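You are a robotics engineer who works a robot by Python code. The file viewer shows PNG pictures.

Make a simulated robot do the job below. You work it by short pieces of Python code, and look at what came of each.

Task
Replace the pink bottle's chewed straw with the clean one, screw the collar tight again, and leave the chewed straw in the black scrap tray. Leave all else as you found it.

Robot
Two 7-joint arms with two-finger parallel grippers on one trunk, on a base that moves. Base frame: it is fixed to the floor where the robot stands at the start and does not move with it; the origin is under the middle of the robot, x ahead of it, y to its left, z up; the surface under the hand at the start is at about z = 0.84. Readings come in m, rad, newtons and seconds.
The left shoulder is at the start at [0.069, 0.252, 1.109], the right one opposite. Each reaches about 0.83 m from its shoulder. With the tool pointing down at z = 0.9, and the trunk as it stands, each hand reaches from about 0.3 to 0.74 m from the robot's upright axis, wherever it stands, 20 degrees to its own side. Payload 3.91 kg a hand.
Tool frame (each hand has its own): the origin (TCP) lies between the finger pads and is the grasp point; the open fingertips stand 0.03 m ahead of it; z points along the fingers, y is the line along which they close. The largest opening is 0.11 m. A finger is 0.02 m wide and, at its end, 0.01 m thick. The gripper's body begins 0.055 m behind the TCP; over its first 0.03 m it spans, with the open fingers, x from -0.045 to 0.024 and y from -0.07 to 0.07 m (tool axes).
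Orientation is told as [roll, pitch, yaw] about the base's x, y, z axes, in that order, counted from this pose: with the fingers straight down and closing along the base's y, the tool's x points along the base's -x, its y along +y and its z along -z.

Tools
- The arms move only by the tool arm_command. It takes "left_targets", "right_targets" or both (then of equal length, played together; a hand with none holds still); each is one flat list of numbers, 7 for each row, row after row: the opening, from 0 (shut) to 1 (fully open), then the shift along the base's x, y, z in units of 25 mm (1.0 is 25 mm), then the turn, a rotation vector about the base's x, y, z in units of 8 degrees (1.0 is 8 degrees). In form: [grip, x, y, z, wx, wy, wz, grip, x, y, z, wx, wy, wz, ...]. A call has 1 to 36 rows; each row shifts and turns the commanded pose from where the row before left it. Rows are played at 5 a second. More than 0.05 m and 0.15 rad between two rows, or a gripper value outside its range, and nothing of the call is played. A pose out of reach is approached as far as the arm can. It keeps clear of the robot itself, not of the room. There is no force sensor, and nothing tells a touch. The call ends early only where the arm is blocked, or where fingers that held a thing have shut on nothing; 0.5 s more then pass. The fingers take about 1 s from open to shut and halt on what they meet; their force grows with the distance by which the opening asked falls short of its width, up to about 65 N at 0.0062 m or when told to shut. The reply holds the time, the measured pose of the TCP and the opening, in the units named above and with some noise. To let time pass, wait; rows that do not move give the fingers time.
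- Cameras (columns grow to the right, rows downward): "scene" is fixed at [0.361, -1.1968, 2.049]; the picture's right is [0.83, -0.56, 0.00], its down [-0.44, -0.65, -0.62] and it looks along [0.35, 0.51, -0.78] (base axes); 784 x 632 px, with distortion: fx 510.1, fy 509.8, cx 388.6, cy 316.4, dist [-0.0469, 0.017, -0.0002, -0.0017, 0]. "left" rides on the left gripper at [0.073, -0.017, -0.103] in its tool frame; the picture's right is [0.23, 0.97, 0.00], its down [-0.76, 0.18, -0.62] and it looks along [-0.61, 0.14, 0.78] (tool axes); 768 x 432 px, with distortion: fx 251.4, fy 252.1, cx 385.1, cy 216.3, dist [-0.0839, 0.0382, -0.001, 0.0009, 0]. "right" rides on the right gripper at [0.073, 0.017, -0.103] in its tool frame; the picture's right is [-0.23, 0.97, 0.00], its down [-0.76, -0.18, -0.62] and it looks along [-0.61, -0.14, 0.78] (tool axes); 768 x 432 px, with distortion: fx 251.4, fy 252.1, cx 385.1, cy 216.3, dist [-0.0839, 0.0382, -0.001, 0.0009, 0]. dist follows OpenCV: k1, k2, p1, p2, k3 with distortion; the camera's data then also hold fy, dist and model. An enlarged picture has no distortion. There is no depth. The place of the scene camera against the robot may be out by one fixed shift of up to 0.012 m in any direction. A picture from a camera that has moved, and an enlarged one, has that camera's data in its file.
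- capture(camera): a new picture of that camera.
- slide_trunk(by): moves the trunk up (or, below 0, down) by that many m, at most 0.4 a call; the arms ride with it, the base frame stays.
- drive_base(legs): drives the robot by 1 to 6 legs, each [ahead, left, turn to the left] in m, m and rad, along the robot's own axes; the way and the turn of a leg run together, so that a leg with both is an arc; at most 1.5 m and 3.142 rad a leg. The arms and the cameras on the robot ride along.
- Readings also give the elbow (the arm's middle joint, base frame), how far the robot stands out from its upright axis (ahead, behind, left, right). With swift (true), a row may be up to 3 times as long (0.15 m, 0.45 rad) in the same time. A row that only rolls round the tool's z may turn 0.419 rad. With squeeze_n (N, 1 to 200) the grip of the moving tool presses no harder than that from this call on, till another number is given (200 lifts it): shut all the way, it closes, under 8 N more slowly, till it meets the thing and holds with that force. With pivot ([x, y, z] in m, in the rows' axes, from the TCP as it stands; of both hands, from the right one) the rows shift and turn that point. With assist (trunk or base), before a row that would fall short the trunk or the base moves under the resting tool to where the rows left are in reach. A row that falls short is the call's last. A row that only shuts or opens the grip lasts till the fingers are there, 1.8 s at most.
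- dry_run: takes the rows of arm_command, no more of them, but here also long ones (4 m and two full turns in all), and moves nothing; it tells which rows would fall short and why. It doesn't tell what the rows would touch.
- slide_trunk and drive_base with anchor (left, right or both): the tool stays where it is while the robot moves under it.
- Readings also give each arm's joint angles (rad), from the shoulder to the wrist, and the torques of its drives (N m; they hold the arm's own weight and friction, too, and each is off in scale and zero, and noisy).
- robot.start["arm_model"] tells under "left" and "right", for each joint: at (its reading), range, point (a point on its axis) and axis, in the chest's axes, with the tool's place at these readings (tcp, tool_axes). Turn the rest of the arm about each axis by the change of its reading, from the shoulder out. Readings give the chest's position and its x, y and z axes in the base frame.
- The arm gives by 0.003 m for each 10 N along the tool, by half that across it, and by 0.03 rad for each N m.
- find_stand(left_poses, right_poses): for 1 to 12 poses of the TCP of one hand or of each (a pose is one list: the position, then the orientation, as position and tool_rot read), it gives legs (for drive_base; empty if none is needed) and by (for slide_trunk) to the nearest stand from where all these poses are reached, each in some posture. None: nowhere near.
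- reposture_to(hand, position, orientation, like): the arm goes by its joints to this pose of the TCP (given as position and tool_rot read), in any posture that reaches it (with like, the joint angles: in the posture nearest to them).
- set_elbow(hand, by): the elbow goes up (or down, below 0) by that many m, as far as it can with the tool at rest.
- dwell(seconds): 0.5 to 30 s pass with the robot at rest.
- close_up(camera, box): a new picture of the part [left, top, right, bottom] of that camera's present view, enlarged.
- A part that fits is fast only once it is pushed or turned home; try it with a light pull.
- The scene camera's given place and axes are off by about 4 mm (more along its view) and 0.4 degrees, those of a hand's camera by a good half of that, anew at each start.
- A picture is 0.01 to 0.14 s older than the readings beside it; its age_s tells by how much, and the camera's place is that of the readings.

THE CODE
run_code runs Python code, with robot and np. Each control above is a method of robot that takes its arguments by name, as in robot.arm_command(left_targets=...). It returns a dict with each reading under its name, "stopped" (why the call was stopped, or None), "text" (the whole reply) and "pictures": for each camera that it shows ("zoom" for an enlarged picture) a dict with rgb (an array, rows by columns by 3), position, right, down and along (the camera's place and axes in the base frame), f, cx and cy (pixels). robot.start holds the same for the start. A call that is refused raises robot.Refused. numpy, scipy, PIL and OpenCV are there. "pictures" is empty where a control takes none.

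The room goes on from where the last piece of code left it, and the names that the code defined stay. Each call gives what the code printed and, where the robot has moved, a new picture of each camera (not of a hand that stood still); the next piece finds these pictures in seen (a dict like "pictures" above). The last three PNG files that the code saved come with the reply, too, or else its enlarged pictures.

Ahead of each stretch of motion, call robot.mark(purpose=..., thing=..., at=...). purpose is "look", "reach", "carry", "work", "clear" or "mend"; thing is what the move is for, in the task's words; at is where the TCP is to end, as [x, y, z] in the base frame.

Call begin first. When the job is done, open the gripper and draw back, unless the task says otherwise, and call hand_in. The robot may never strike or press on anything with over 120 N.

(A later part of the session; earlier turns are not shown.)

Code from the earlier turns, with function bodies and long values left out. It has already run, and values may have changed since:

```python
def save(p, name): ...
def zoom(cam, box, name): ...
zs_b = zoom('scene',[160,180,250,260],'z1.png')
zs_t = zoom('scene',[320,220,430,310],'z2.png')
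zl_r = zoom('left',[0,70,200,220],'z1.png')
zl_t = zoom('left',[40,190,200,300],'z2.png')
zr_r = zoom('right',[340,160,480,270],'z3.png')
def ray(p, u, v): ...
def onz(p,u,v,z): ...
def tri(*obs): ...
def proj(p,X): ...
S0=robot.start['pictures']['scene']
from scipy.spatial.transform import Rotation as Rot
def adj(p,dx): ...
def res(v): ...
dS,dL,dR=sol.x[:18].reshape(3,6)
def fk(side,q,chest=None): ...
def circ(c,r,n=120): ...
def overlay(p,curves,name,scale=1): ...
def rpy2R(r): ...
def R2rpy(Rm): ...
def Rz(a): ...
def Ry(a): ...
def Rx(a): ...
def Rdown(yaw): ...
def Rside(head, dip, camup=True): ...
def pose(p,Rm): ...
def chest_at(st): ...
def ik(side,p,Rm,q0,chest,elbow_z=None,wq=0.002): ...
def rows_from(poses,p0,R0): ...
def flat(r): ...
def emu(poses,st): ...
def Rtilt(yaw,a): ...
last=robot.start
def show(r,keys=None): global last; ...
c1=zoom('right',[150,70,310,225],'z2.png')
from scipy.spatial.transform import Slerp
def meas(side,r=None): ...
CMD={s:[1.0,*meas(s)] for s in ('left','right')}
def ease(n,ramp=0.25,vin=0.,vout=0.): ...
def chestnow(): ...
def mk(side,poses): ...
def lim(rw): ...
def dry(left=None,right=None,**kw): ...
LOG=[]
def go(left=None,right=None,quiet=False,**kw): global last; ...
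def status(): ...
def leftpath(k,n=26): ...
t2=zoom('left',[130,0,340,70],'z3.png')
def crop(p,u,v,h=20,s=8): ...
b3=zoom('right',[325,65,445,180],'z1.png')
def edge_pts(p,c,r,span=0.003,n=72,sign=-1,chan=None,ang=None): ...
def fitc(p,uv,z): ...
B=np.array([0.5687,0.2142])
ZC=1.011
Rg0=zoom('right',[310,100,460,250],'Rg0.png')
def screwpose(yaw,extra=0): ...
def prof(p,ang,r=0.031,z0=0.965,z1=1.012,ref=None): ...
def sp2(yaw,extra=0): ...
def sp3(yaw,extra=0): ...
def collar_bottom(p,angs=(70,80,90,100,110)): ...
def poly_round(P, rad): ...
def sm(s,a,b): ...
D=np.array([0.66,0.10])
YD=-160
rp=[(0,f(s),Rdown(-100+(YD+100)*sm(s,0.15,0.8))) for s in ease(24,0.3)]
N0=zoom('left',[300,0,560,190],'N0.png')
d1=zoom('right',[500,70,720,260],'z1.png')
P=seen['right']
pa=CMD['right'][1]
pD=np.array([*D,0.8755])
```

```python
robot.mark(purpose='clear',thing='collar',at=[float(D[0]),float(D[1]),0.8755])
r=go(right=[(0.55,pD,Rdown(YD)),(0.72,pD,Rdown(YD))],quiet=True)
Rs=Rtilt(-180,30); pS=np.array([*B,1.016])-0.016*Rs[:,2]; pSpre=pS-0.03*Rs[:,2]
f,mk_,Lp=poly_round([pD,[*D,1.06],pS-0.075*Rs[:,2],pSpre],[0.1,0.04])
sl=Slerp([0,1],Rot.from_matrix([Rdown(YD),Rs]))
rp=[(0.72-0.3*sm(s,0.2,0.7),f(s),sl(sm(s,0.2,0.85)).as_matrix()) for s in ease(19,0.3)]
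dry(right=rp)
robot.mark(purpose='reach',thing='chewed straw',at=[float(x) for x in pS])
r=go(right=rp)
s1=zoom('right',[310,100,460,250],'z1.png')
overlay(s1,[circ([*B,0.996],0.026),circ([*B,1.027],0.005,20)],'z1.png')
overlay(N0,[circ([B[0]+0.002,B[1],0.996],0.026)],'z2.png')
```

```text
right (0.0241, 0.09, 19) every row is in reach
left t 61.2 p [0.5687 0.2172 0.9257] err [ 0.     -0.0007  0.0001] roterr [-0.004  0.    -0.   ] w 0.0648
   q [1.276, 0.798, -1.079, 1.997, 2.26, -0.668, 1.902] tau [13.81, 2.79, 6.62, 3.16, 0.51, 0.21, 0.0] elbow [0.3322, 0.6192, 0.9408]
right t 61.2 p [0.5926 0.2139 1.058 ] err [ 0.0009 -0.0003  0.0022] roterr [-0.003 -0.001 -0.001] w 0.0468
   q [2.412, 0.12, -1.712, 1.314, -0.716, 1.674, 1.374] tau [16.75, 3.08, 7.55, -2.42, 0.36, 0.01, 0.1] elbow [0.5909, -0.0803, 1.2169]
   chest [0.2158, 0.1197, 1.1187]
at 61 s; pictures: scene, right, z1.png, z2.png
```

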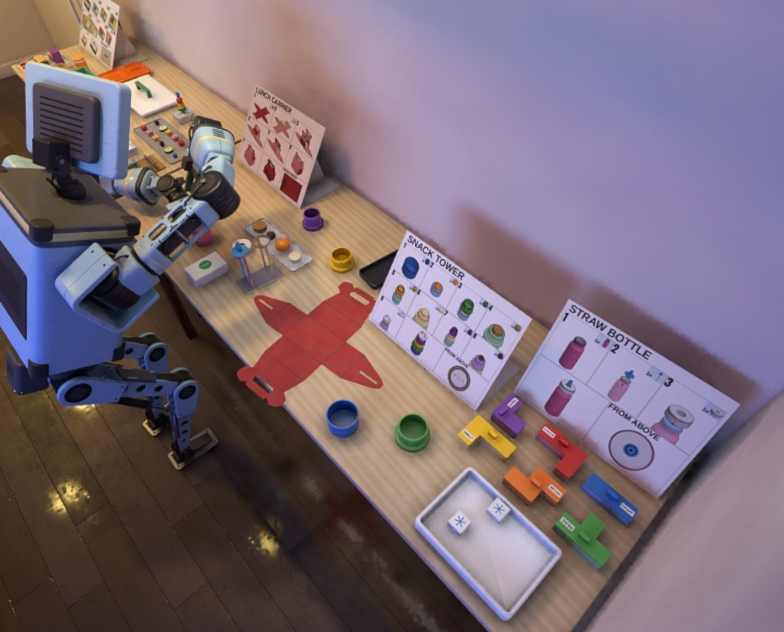

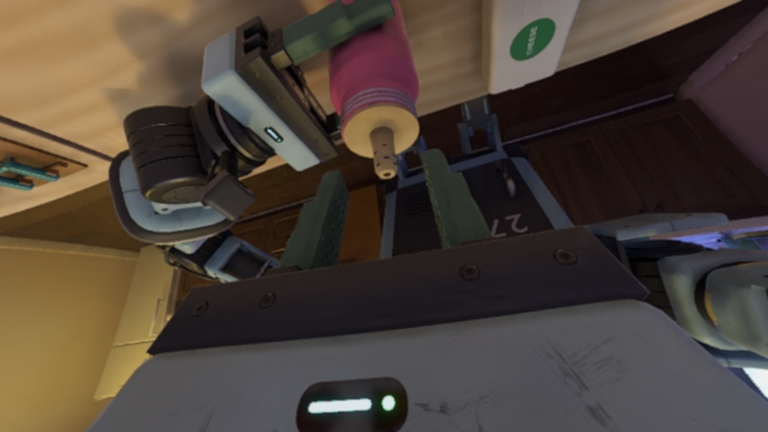

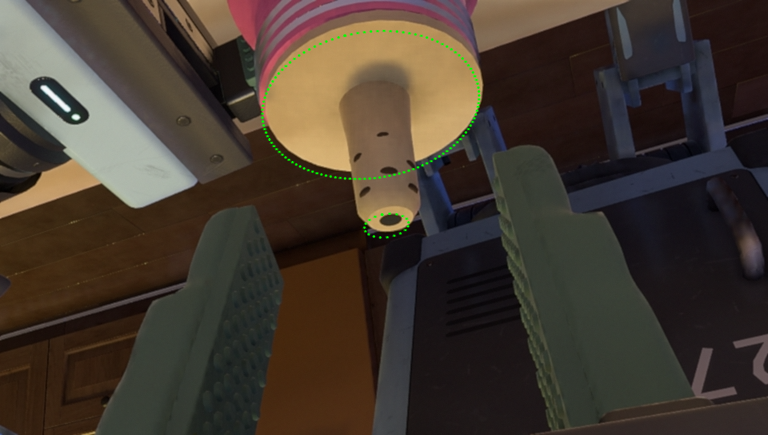

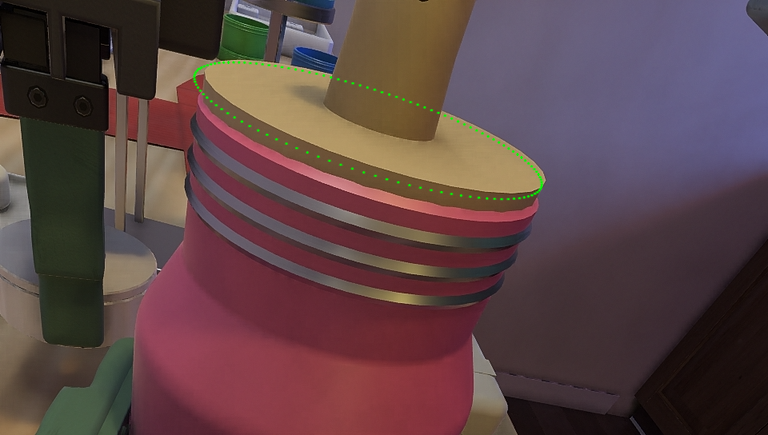

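```python
pa=CMD['right'][1]
rp=[(0.42-0.12*s,pa+(pS-pa)*s,Rs) for s in ease(5,0.45)]+[(0,pS,Rs)]
r=go(right=rp,squeeze_n=25)
s2=zoom('right',[310,100,460,250],'z1.png')
ZT=adj(zs_t,dS); LT=adj(zl_t,dL)
print('near -y corner',tri((ZT,376,466),(LT,164,126),(t2,487,180)))
print('far -y corner',tri((LT,335,342),(t2,150,82)))
print('yellow top',tri((ZT,154,241),(t2,387,185),(LT,408,165)))
print('card foot',tri((t2,645,232),(adj(S0,dS),369,320)))
print('card top',onz(ZT,619,73,1.05),onz(ZT,619,73,1.1),onz(ZT,619,73,1.15))
def rect(c,l,w,ang,z):
    pts=np.array([[-l,-w],[l,-w],[l,w],[-l,w],[-l,-w]])/2; out=[]
    for a,b in zip(pts[:-1],pts[1:]): out+=list(np.linspace(a,b,30))
    out=np.c_[np.array(out),np.zeros(len(out))]@Rz(ang).T; return out+[c[0],c[1],z]
cur=[rect((1.03,-0.262),0.225,0.092,2.5,0.866),circ([0.892,-0.16,0.89],0.031),circ([0.892,-0.16,0.843],0.04)]
overlay(ZT,cur,'z2.png'); overlay(t2,cur,'z3.png')
```

```text
left t 63.8 p [0.5687 0.2172 0.9257] err [ 0.     -0.0007  0.0001] roterr [-0.004  0.    -0.   ] w 0.0648
   q [1.278, 0.798, -1.08, 1.997, 2.26, -0.668, 1.904] tau [13.71, 3.02, 6.94, 3.23, 0.69, 0.22, -0.09] elbow [0.3322, 0.6192, 0.9408]
right t 63.8 p [0.5774 0.2147 1.0321] err [0.0007 0.0005 0.0022] roterr [-0.003 -0.001 -0.001] w 0.015
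   q [2.382, 0.136, -1.728, 1.403, -0.74, 1.6, 1.405] tau [15.5, 2.54, 7.99, -2.68, 0.4, -0.03, 0.09] elbow [0.5977, -0.0858, 1.2074]
   chest [0.2158, 0.1197, 1.1187]
near -y corner (array([ 0.9201, -0.3036,  0.8661]), [0.0029, 0.0032, 0.0041])
far -y corner (array([ 1.1541, -0.317 ,  0.858 ]), [0.0024, 0.0024])
yellow top (array([ 0.8997, -0.1497,  0.8876]), [0.0009, 0.0031, 0.003])
card foot (array([ 0.846 , -0.3915,  0.8395]), [0.0014, 0.0014])
card top [ 1.0297 -0.3215  1.05  ] [ 0.9959 -0.3659  1.1   ] [ 0.9621 -0.4102  1.15  ]
at 64 s; pictures: scene, right, z1.png, z2.png, z3.png
```

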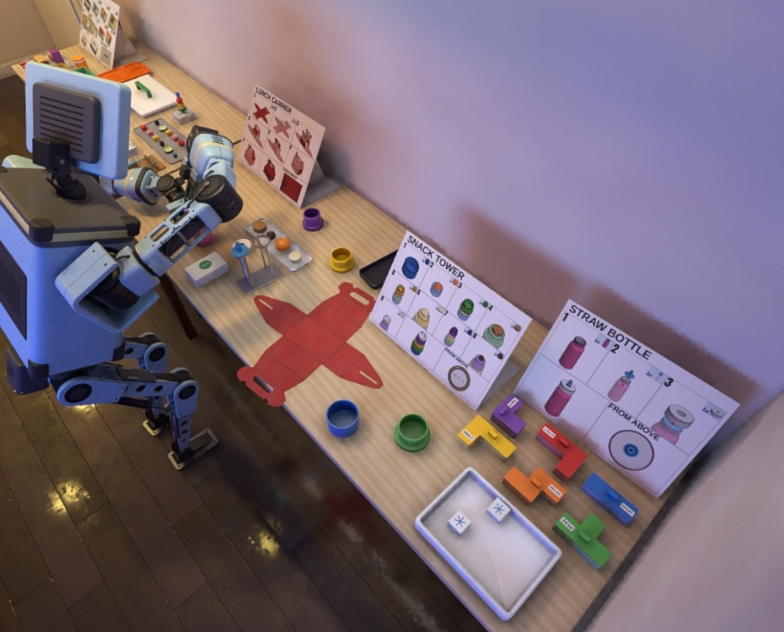

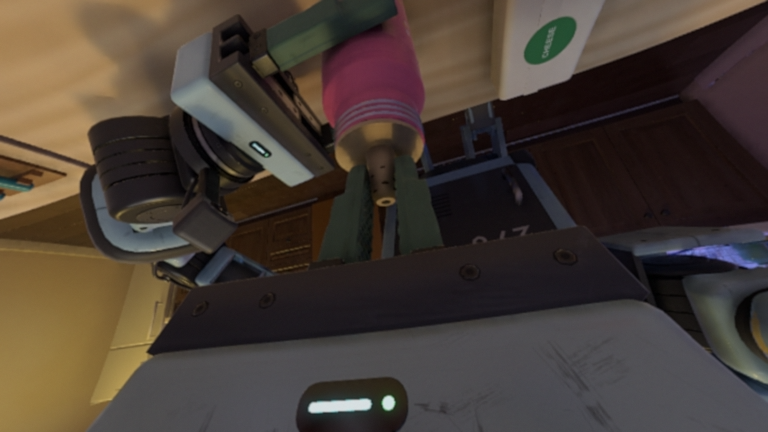

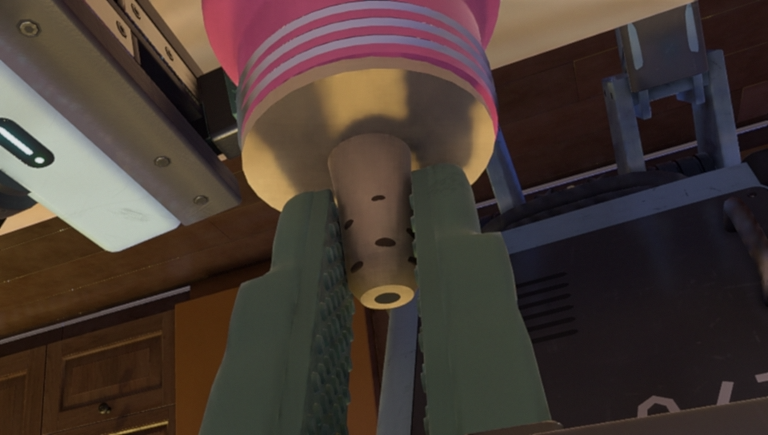

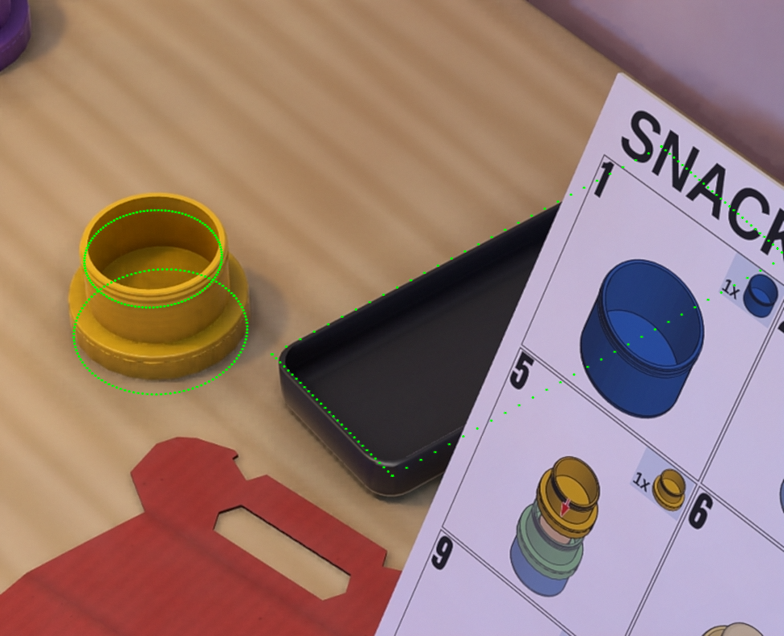

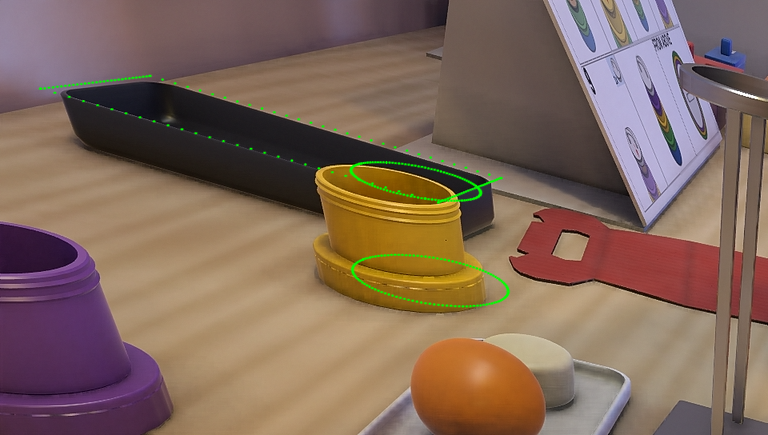

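```python
tip_t=Rs.T@(np.array([*B,0.853])-pS); disc_t=Rs.T@(np.array([*B,0.9945])-pS)
RT=Rside(2.5,39)
pT=np.array([0.980,-0.2645,0.8715])-RT@disc_t
print(pT, pT+RT@tip_t)
pTpre=pT+[-0.008,0,0.055]
f,mk_,Lp=poly_round([pS,[pS[0],pS[1],1.225],[0.86,-0.235,1.17],pTpre],[0.045,0.16])
print(mk_,Lp)
sl=Slerp([0,1],Rot.from_matrix([Rs,RT]))
rp=[(0,f(s),sl(sm(s,0.27,0.92)).as_matrix()) for s in ease(36,0.3)]
q=np.array(last['right_joint angles'])
for g,p,Rm in rp[::2]:
    q,e,el=ik('right',p,Rm,q,chestnow())
    print(p.round(3),'tip',(p+Rm@tip_t).round(3),'wrist',(p-0.19*Rm[:,2]).round(3),'el',el.round(3),q.round(2))
dry(right=rp)
dry(right=rp[::2]+[(0,pT,RT)])
```

```text
[ 0.9464 -0.266   0.8849] [ 1.1196 -0.2584  0.8494]
[0.    0.202 0.753 1.   ] 0.9191031498557762
[0.577 0.214 1.032] tip [0.569 0.214 0.855] wrist [0.672 0.214 1.196] el [ 0.596 -0.085  1.205] [ 2.38  0.14 -1.73  1.41 -0.74  1.6   1.41]
[0.577 0.214 1.045] tip [0.569 0.214 0.868] wrist [0.672 0.214 1.21 ] el [ 0.594 -0.084  1.211] [ 2.4   0.14 -1.71  1.39 -0.72  1.62  1.41]
[0.577 0.214 1.072] tip [0.569 0.214 0.895] wrist [0.672 0.214 1.237] el [ 0.589 -0.083  1.223] [ 2.44  0.13 -1.69  1.36 -0.69  1.67  1.42]
[0.577 0.214 1.113] tip [0.569 0.214 0.936] wrist [0.672 0.214 1.277] el [ 0.581 -0.079  1.241] [ 2.49  0.11 -1.65  1.3  -0.65  1.74  1.43]
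[0.577 0.214 1.167] tip [0.569 0.214 0.99 ] wrist [0.672 0.214 1.331] el [ 0.569 -0.069  1.264] [ 2.56  0.08 -1.61  1.18 -0.59  1.85  1.43]
[0.592 0.191 1.22 ] tip [0.584 0.191 1.043] wrist [0.687 0.191 1.385] el [ 0.558 -0.071  1.283] [ 2.63  0.08 -1.59  1.04 -0.56  2.01  1.4 ]
[0.63  0.129 1.215] tip [0.629 0.129 1.038] wrist [0.719 0.129 1.383] el [ 0.555 -0.118  1.296] [ 2.69  0.21 -1.76  1.1  -0.54  2.01  1.23]
[0.669 0.068 1.207] tip [0.692 0.068 1.032] wrist [0.734 0.067 1.386] el [ 0.552 -0.165  1.296] [ 2.72  0.36 -1.79  1.17 -0.71  1.99  1.1 ]
[0.708 0.006 1.2  ] tip [0.761 0.008 1.031] wrist [0.74  0.006 1.387] el [ 0.543 -0.213  1.293] [ 2.75  0.5  -1.83  1.25 -0.89  1.93  0.96]
[ 0.746 -0.055  1.192] tip [ 0.833 -0.052  1.038] wrist [ 0.74  -0.057  1.382] el [ 0.529 -0.259  1.285] [ 2.78  0.64 -1.86  1.33 -1.09  1.82  0.83]
[ 0.785 -0.116  1.184] tip [ 0.903 -0.112  1.052] wrist [ 0.739 -0.119  1.368] el [ 0.512 -0.303  1.268] [ 2.79  0.79 -1.89  1.4  -1.28  1.67  0.72]
[ 0.825 -0.173  1.163] tip [ 0.967 -0.168  1.058] wrist [ 0.741 -0.177  1.333] el [ 0.496 -0.341  1.241] [ 2.77  0.94 -1.91  1.46 -1.47  1.47  0.63]
[ 0.863 -0.219  1.121] tip [ 1.023 -0.213  1.045] wrist [ 0.748 -0.224  1.273] el [ 0.484 -0.369  1.208] [ 2.69  1.06 -1.95  1.51 -1.64  1.21  0.6 ]
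[ 0.893 -0.245  1.067] tip [ 1.062 -0.238  1.015] wrist [ 0.757 -0.251  1.2  ] el [ 0.479 -0.383  1.178] [ 2.58  1.13 -1.99  1.53 -1.8   0.94  0.63]
[ 0.912 -0.256  1.018] tip [ 1.085 -0.248  0.98 ] wrist [ 0.766 -0.262  1.139] el [ 0.483 -0.384  1.158] [ 2.46  1.14 -2.02  1.51 -1.94  0.74  0.72]
[ 0.925 -0.261  0.98 ] tip [ 1.098 -0.253  0.944] wrist [ 0.777 -0.267  1.099] el [ 0.493 -0.378  1.147] [ 2.38  1.12 -2.03  1.45 -1.99  0.64  0.76]
[ 0.934 -0.264  0.954] tip [ 1.107 -0.256  0.919] wrist [ 0.786 -0.27   1.074] el [ 0.502 -0.372  1.139] [ 2.32  1.09 -2.04  1.39 -2.    0.57  0.77]
[ 0.938 -0.266  0.942] tip [ 1.111 -0.258  0.906] wrist [ 0.79  -0.272  1.061] el [ 0.506 -0.368  1.135] [ 2.29  1.07 -2.05  1.36 -2.    0.54  0.77]
right (0.0365, 0.108, 36) every row is in reach
right (0.0729, 0.215, 19) every row is in reach
at 64 s; pictures: scene
```

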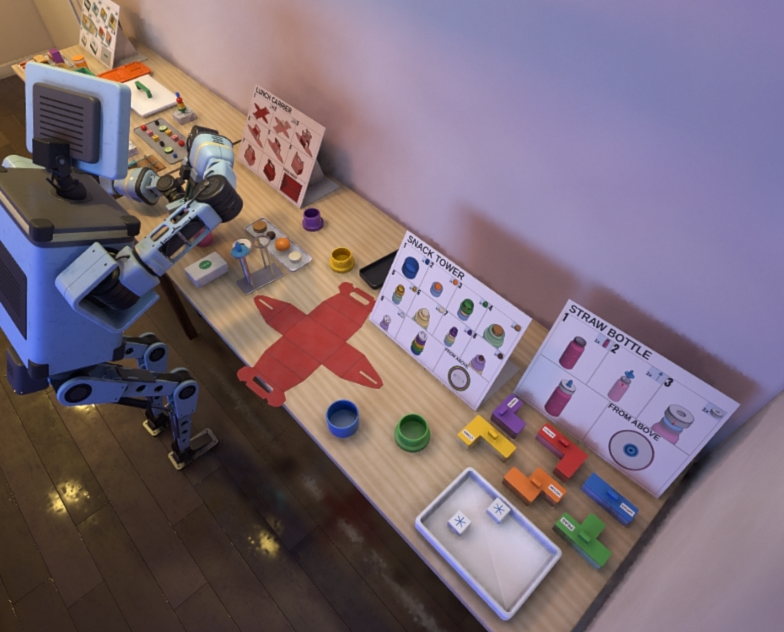

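```python
f,mk_,Lp=poly_round([pS,[pS[0],pS[1],1.22],[0.86,-0.235,1.17],pTpre],[0.04,0.16])
rp=[(0,f(s),sl(sm(s,0.25,0.92)).as_matrix()) for s in ease(36,0.3)]
robot.mark(purpose='carry',thing='chewed straw',at=[float(x) for x in pT])
r=go(right=rp)
Tp=robot.capture(camera='right')['pictures']['right']
t,Rt=meas('right')
overlay(Tp,[rect((1.03,-0.262),0.225,0.092,2.5,0.864),np.linspace(t+Rt@disc_t,t+Rt@tip_t,15),circ([0.898,-0.151,0.887],0.032)],'z1.png',2)
```

```text
left t 71.3 p [0.5686 0.2174 0.9257] err [-0.0001 -0.0005  0.0001] roterr [-0.002 -0.     0.001] w 0.0648
   q [1.279, 0.799, -1.079, 1.998, 2.258, -0.667, 1.906] tau [13.97, 3.18, 7.18, 3.57, 0.66, 0.24, -0.03] elbow [0.3322, 0.6192, 0.9408]
right t 71.3 p [ 0.9384 -0.2657  0.9408] err [0.     0.0003 0.0009] roterr [ 0.002  0.003 -0.003] w 0.015
   q [2.173, 1.091, -1.861, 1.356, -2.03, 0.6, 0.721] tau [14.38, 0.02, 9.3, -0.99, -0.42, -0.71, 0.13] elbow [0.5051, -0.3693, 1.1182]
   chest [0.2175, 0.1188, 1.1181]
at 71 s; pictures: scene, right, z1.png
```

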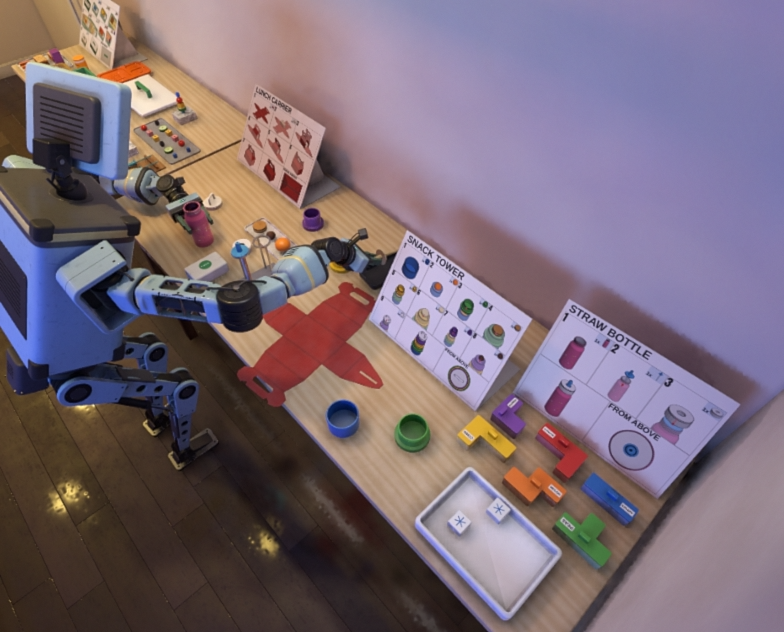

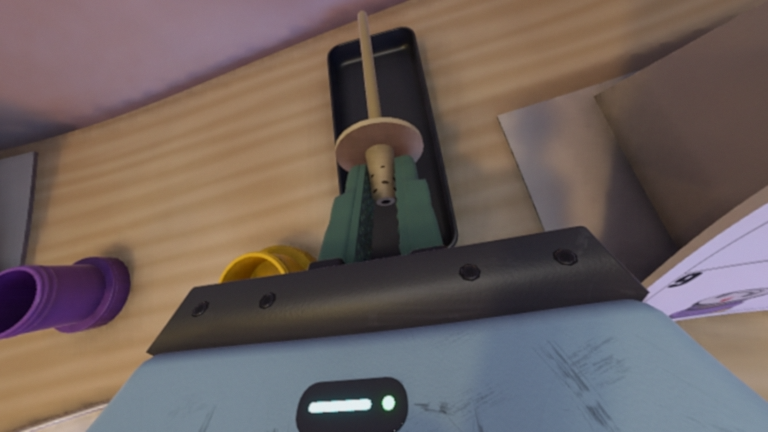

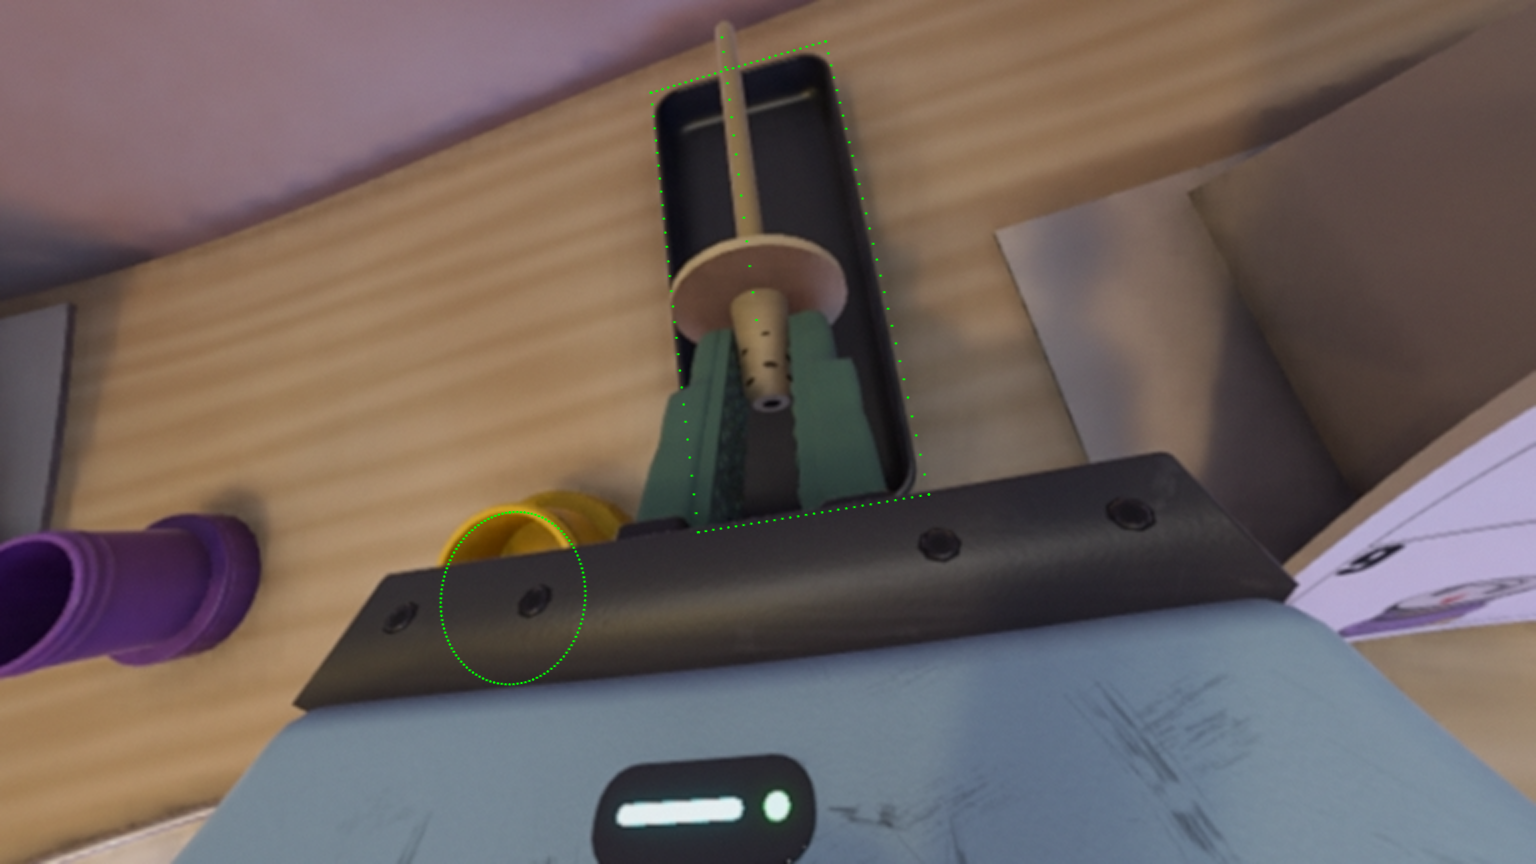

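```python
pT=np.array([0.974,-0.2628,0.8710])-RT@disc_t
pa=CMD['right'][1]
r=go(right=[(0,pa+(pT-pa)*s,RT) for s in ease(7,0.45)])
zoom('right',[290,10,490,260],'z1.png'); zoom('left',[130,0,300,70],'z2.png');
```

```text
left t 73.0 p [0.5686 0.2174 0.9257] err [-0.0001 -0.0005  0.0001] roterr [-0.002 -0.    -0.   ] w 0.0648
   q [1.281, 0.799, -1.079, 2.0, 2.258, -0.667, 1.908] tau [13.61, 3.1, 6.96, 3.53, 0.65, 0.27, -0.08] elbow [0.3311, 0.62, 0.9397]
right t 73.0 p [ 0.9403 -0.2631  0.8858] err [-0.0001  0.0012  0.0014] roterr [ 0.001  0.003 -0.003] w 0.015
   q [2.073, 1.054, -1.89, 1.309, -2.136, 0.494, 0.838] tau [14.18, 1.07, 8.91, -1.01, -0.37, -0.57, 0.07] elbow [0.5148, -0.3632, 1.0988]
   chest [0.2176, 0.1188, 1.1176]
at 73 s; pictures: scene, right, z1.png, z2.png
```

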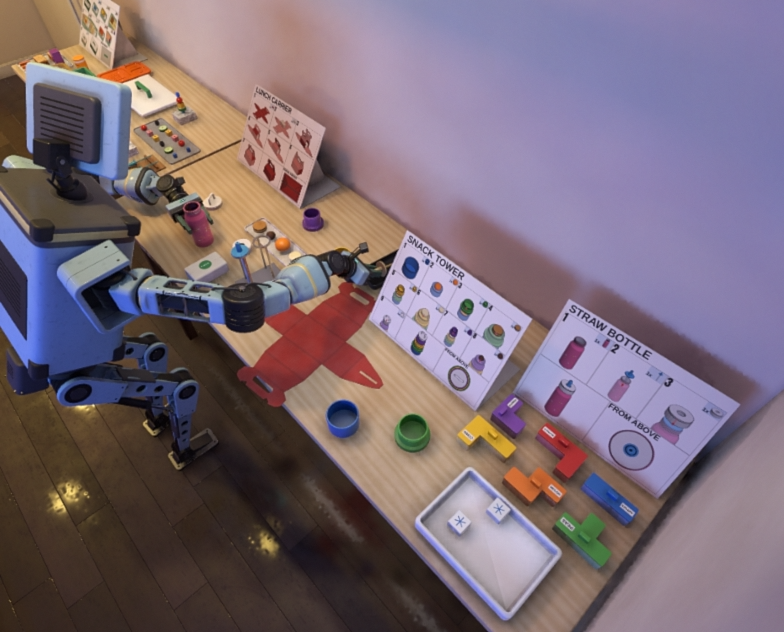

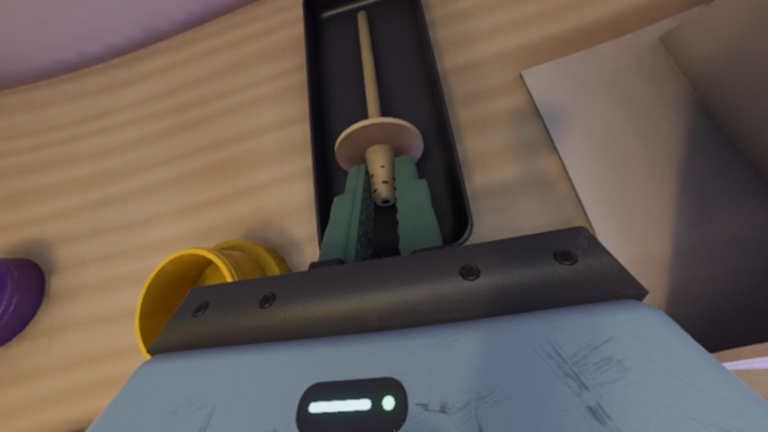

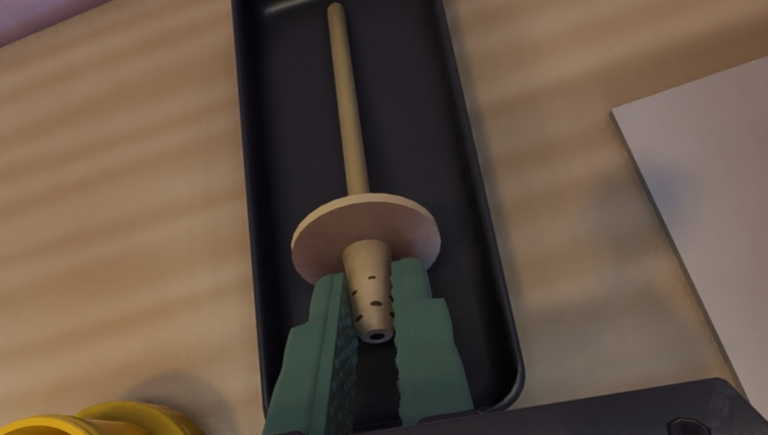

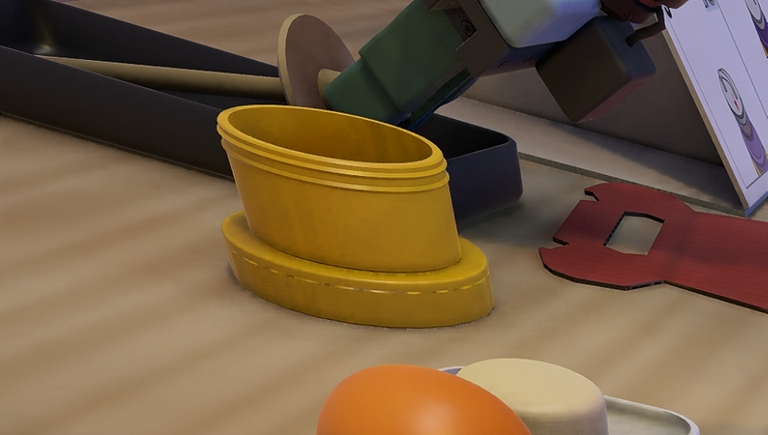

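```python
robot.mark(purpose='clear',thing='chewed straw',at=[float(x) for x in pT])
r=go(right=[(0.15,pT,RT),(0.38,pT,RT)],quiet=True)
zoom('right',[290,10,490,260],'z1.png')
YC=-110; C=np.array([0.6118,-0.0595]); pCpre=np.array([*C,1.064])
f,mk_,Lp=poly_round([pT,pT+[-0.06,0.01,0.10],[*C,1.16],pCpre],[0.08,0.08])
sl=Slerp([0,1],Rot.from_matrix([RT,Rdown(YC)]))
rp=[(0.38,f(s),sl(sm(s,0.08,0.92)).as_matrix()) for s in ease(22,0.3)]
for g,p,Rm in rp[::3]: print(p.round(3),'tips',(p+0.03*Rm[:,2]).round(3),'wrist',(p-0.19*Rm[:,2]).round(3))
txt=robot.dry_run(right_targets=flat(mk('right',rp)))['text']; print(lim(mk('right',rp)),txt)
assert txt=='every row is in reach'
robot.mark(purpose='reach',thing='clean straw',at=[float(C[0]),float(C[1]),1.026])
r=go(right=rp)
c2=zoom('right',[320,90,450,220],'z2.png')
overlay(c2,[circ([*C,0.990],0.0255),circ([*C,1.021],0.005,20)],'z2.png',1.5)
zoom('scene',[320,220,430,310],'z3.png');
```

```text
[ 0.939 -0.264  0.887] tips [ 0.962 -0.263  0.868] wrist [ 0.791 -0.27   1.006]
[ 0.919 -0.261  0.92 ] tips [ 0.942 -0.26   0.901] wrist [ 0.771 -0.267  1.04 ]
[ 0.867 -0.241  0.986] tips [ 0.888 -0.238  0.965] wrist [ 0.735 -0.259  1.122]
[ 0.794 -0.192  1.041] tips [ 0.809 -0.187  1.015] wrist [ 0.699 -0.221  1.203]
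[ 0.719 -0.138  1.09 ] tips [ 0.727 -0.134  1.061] wrist [ 0.671 -0.162  1.272]
[ 0.644 -0.083  1.134] tips [ 0.646 -0.082  1.104] wrist [ 0.633 -0.09   1.323]
[ 0.612 -0.06   1.088] tips [ 0.612 -0.06   1.058] wrist [ 0.612 -0.06   1.278]
[ 0.612 -0.06   1.064] tips [ 0.612 -0.06   1.034] wrist [ 0.612 -0.06   1.254]
(0.0347, 0.139, 22) every row is in reach
left t 78.6 p [0.5686 0.2175 0.9257] err [-0.0001 -0.0004  0.0001] roterr [-0.002  0.001  0.001] w 0.0648
   q [1.281, 0.801, -1.079, 2.0, 2.258, -0.667, 1.908] tau [14.04, 3.68, 6.73, 3.57, 0.58, 0.32, 0.04] elbow [0.3311, 0.62, 0.9397]
right t 78.6 p [ 0.6143 -0.0593  1.067 ] err [0.0025 0.0002 0.003 ] roterr [ 0.002 -0.001 -0.003] w 0.0424
   q [2.63, 0.969, -1.742, 2.098, -1.159, 1.662, 0.08] tau [10.8, -2.3, 7.43, -3.01, -0.13, -0.06, 0.16] elbow [0.5053, -0.3445, 1.2136]
   chest [0.2161, 0.1193, 1.1176]
at 79 s; pictures: scene, right, z1.png, z2.png, z3.png
```

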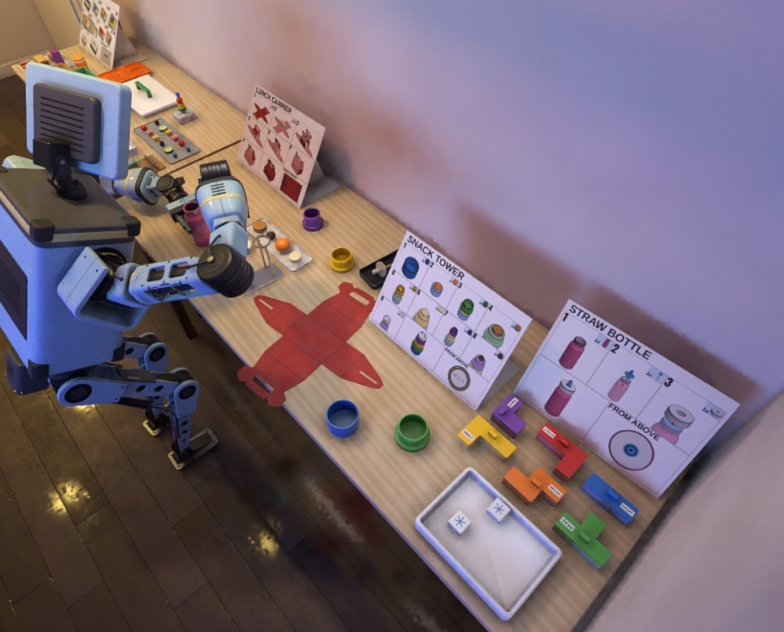

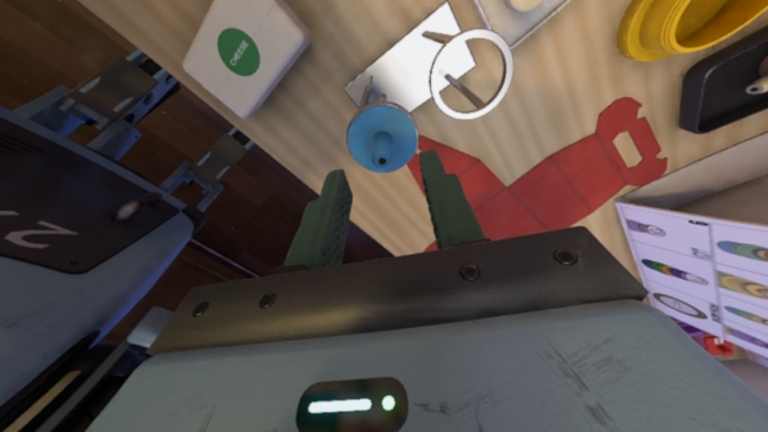

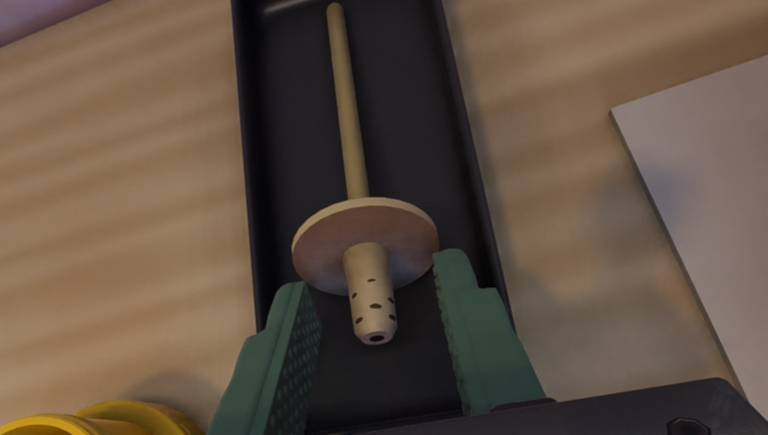

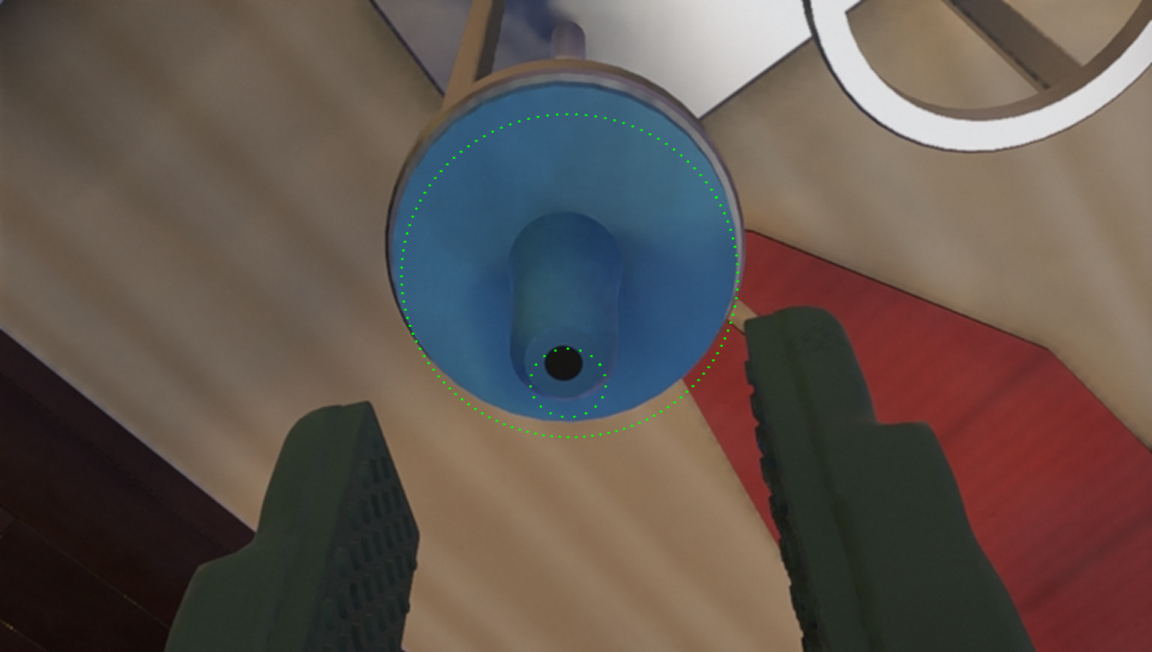

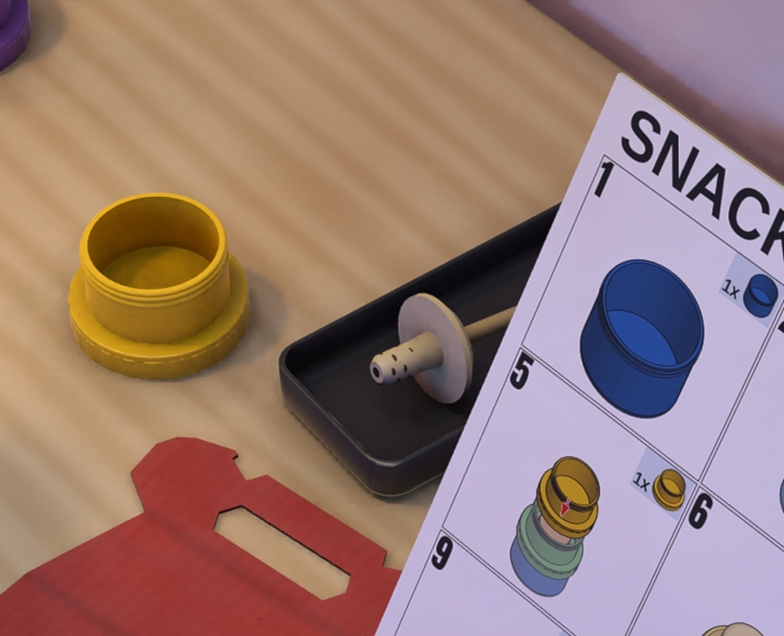

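```python
CAMR=dict(position=np.array([0.0729,0.0167,-0.1035]),right=np.array([-0.2288,0.9735,0.0]),down=np.array([-0.7617,-0.179,-0.6227]),along=np.array([-0.6062,-0.1425,0.7825]))
def at_pose(p,t,Rt):
    q=dict(p); q['position']=t+Rt@CAMR['position']
    for k in ('right','down','along'): q[k]=Rt@CAMR[k]
    return q
b3c=at_pose(b3,np.array([0.569,0.214,1.095]),Rdown(-170)); Rg0c=at_pose(Rg0,np.array([*B,ZC]),Rdown(-250)); s1c=at_pose(s1,pSpre,Rs); s2c=at_pose(s2,pS,Rs)
print('chewed tip',tri((b3c,571/1.5,480/1.5),(Rg0c,381,361),(s1c,390,220),(s2c,387,298)))
c2c=at_pose(c2,pCpre,Rdown(YC))
print('clean tip',tri((c2c,563.5/1.5,363/1.5),(c1,231,253),(adj(zl_r,dL),156,238),(adj(zs_b,dS),648.5,499)))
for z in (1.017,1.019,1.021): print(z,onz(c2c,563.5/1.5,363/1.5,z),onz(c2,563.5/1.5,363/1.5,z))
e=edge_pts(c2c,[C[0],C[1]+0.001,0.989],0.026,0.004,chan=(-1,0,1))
for z in (0.986,0.988,0.990): print(z,fitc(c2c,e,z))
e=edge_pts(s1c,[*B,0.995],0.026,0.003,ang=np.r_[100:150:5,215:265:5])
print('chewed disc',fitc(s1c,e,0.995))
print('fk',fk('right',last['right_joint angles'],chestnow())[0])
for L_ in LOG[-8:]:
    print((fk('right',L_['right_joint angles'],chestnow())[0]).round(4),L_['right_position'])
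```

```text
chewed tip (array([0.5693, 0.215 , 1.0253]), [0.0006, 0.0004, 0.0006, 0.0003])
clean tip (array([ 0.6114, -0.0581,  1.0225]), [0.0026, 0.0021, 0.0004, 0.0008])
1.017 [ 0.6104 -0.0576  1.017 ] [ 0.6118 -0.0584  1.017 ]
1.019 [ 0.611  -0.0568  1.019 ] [ 0.6124 -0.0576  1.019 ]
1.021 [ 0.6116 -0.0559  1.021 ] [ 0.6129 -0.0568  1.021 ]
0.986 (array([ 0.6107, -0.0569,  0.0262]), 72, 8.589481986364354e-05)
0.988 (array([ 0.6112, -0.0563,  0.0259]), 72, 8.517974180519312e-05)
0.99 (array([ 0.6116, -0.0556,  0.0256]), 72, 8.446299353082921e-05)
chewed disc (array([0.5711, 0.2143, 0.0256]), 20, 4.692646243893185e-05)
fk [ 0.6127 -0.0594  1.0652]
[0.6601 0.0995 0.8744] [0.6602, 0.1002, 0.8771]
[0.6599 0.0989 0.8732] [0.6615, 0.0995, 0.8752]
[0.5927 0.2141 1.0555] [0.5926, 0.2139, 1.058]
[0.5774 0.2146 1.0294] [0.5774, 0.2147, 1.0321]
[ 0.939  -0.2664  0.9397] [0.9384, -0.2657, 0.9408]
[ 0.9402 -0.2638  0.8846] [0.9403, -0.2631, 0.8858]
[ 0.9402 -0.2648  0.8854] [0.94, -0.2634, 0.8858]
[ 0.6127 -0.0594  1.0652] [0.6143, -0.0593, 1.067]
at 79 s; pictures: none, as the robot has not moved
```

```python
C=np.array([0.6110,-0.0568]); pC=np.array([*C,1.024]); pa=CMD['right'][1]
rp=[(0.38-0.08*s,pa+(pC-pa)*s,Rdown(YC)) for s in ease(6,0.45)]+[(0,pC,Rdown(YC))]
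r=go(right=rp,squeeze_n=25)
c3=zoom('right',[310,70,460,230],'z1.png'); c3c=at_pose(c3,pC,Rdown(YC))
overlay(c3c,[circ([*C,0.988],0.0258),circ([*C,1.019],0.005,20),circ([*C,0.848],0.004,20)],'z1.png',1.5)
zoom('left',[270,0,440,125],'z2.png');
```

```text
left t 81.4 p [0.5686 0.2175 0.9257] err [-0.0001 -0.0004  0.0001] roterr [-0.003 -0.    -0.   ] w 0.0648
   q [1.281, 0.801, -1.079, 2.0, 2.258, -0.667, 1.908] tau [13.19, 2.97, 6.98, 3.64, 0.65, 0.12, -0.09] elbow [0.3311, 0.62, 0.9397]
right t 81.4 p [ 0.6114 -0.0572  1.025 ] err [ 0.0004 -0.0004  0.001 ] roterr [ 0.001 -0.003 -0.003] w 0.0147
   q [2.552, 0.984, -1.768, 2.155, -1.248, 1.593, 0.108] tau [11.2, -2.54, 7.72, -2.26, -0.06, -0.15, 0.08] elbow [0.5125, -0.3492, 1.1985]
   chest [0.2161, 0.1192, 1.1176]
at 81 s; pictures: scene, right, z1.png, z2.png
```

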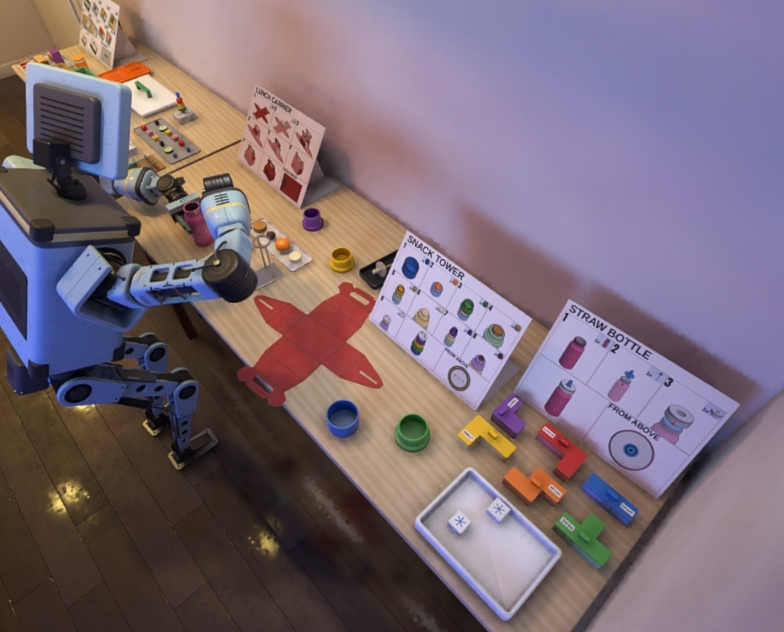

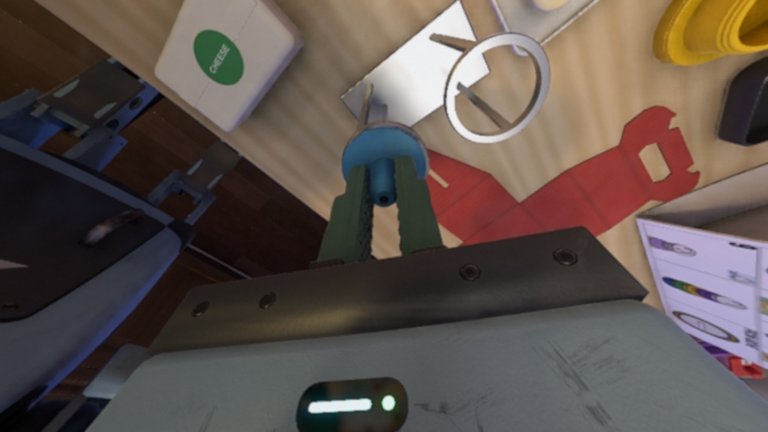

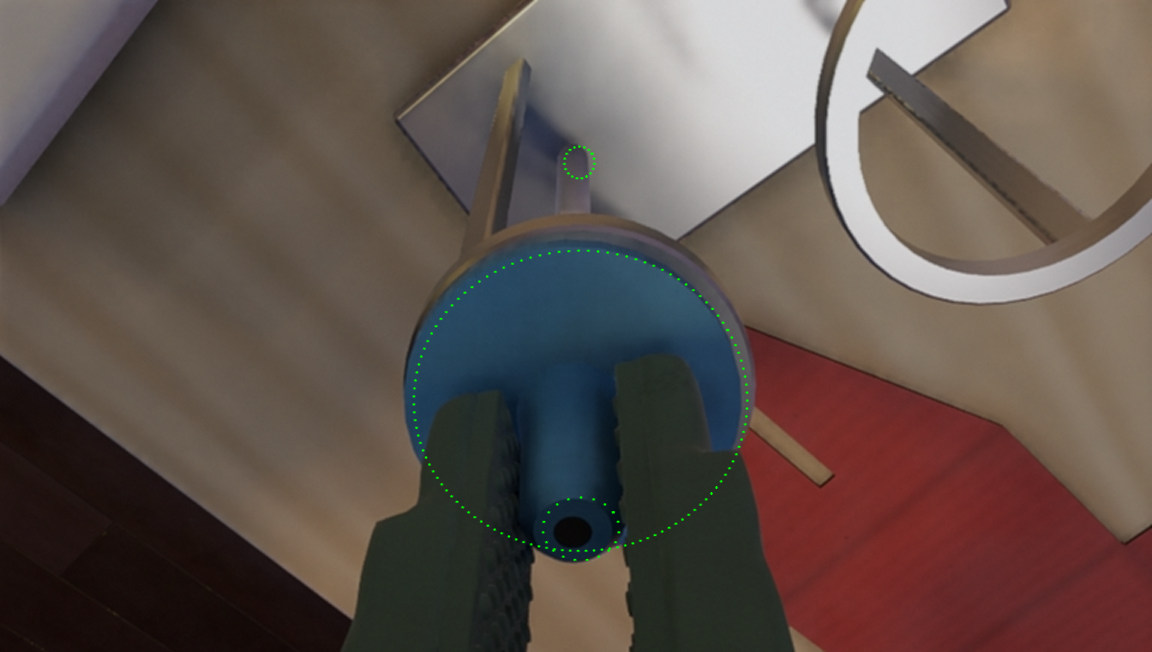

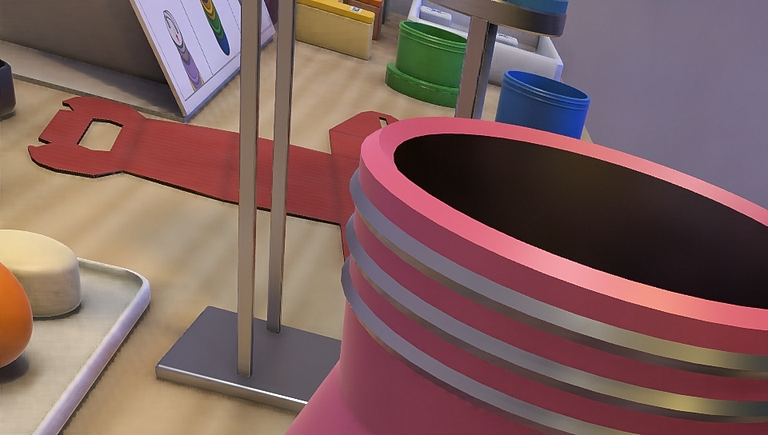

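```python
YB=-50; pBpre=np.array([*B,1.178])
f,mk_,Lp=poly_round([pC,[*C,1.21],[*B,1.21],pBpre],[0.035,0.03])
rp=[(0,f(s),Rdown(YC+(YB-YC)*sm(s,0.25,0.95))) for s in ease(25,0.3)]
txt=robot.dry_run(right_targets=flat(mk('right',rp+[(0,np.array([*B,1.03]),Rdown(YB))])))['text']; print(lim(mk('right',rp)),txt)
assert txt=='every row is in reach'
robot.mark(purpose='carry',thing='clean straw',at=[float(B[0]),float(B[1]),1.031])
r=go(right=rp)
c4=zoom('right',[310,60,460,220],'z1.png'); c4c=at_pose(c4,pBpre,Rdown(YB))
overlay(c4c,[circ([*B,0.992],0.0258),circ([*B,1.002],0.004,20)],'z1.png',1.5)
zoom('left',[300,0,560,190],'z2.png');
```

```text
(0.0267, 0.106, 25) every row is in reach
left t 86.7 p [0.5686 0.2174 0.9257] err [-0.0001 -0.0005  0.0001] roterr [-0.003  0.     0.001] w 0.0648
   q [1.281, 0.799, -1.079, 2.0, 2.258, -0.667, 1.908] tau [14.23, 3.34, 6.79, 3.5, 0.55, 0.23, -0.03] elbow [0.3311, 0.62, 0.9397]
right t 86.7 p [0.5701 0.2137 1.181 ] err [ 0.0014 -0.0005  0.003 ] roterr [ 0.001  0.006 -0.005] w 0.0147
   q [2.649, 0.113, -1.471, 1.449, -1.012, 1.78, -0.66] tau [13.11, 4.23, 7.28, -3.77, -0.09, -0.05, 0.09] elbow [0.5549, -0.0833, 1.2922]
   chest [0.216, 0.1192, 1.1177]
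at 87 s; pictures: scene, right, z1.png, z2.png
```

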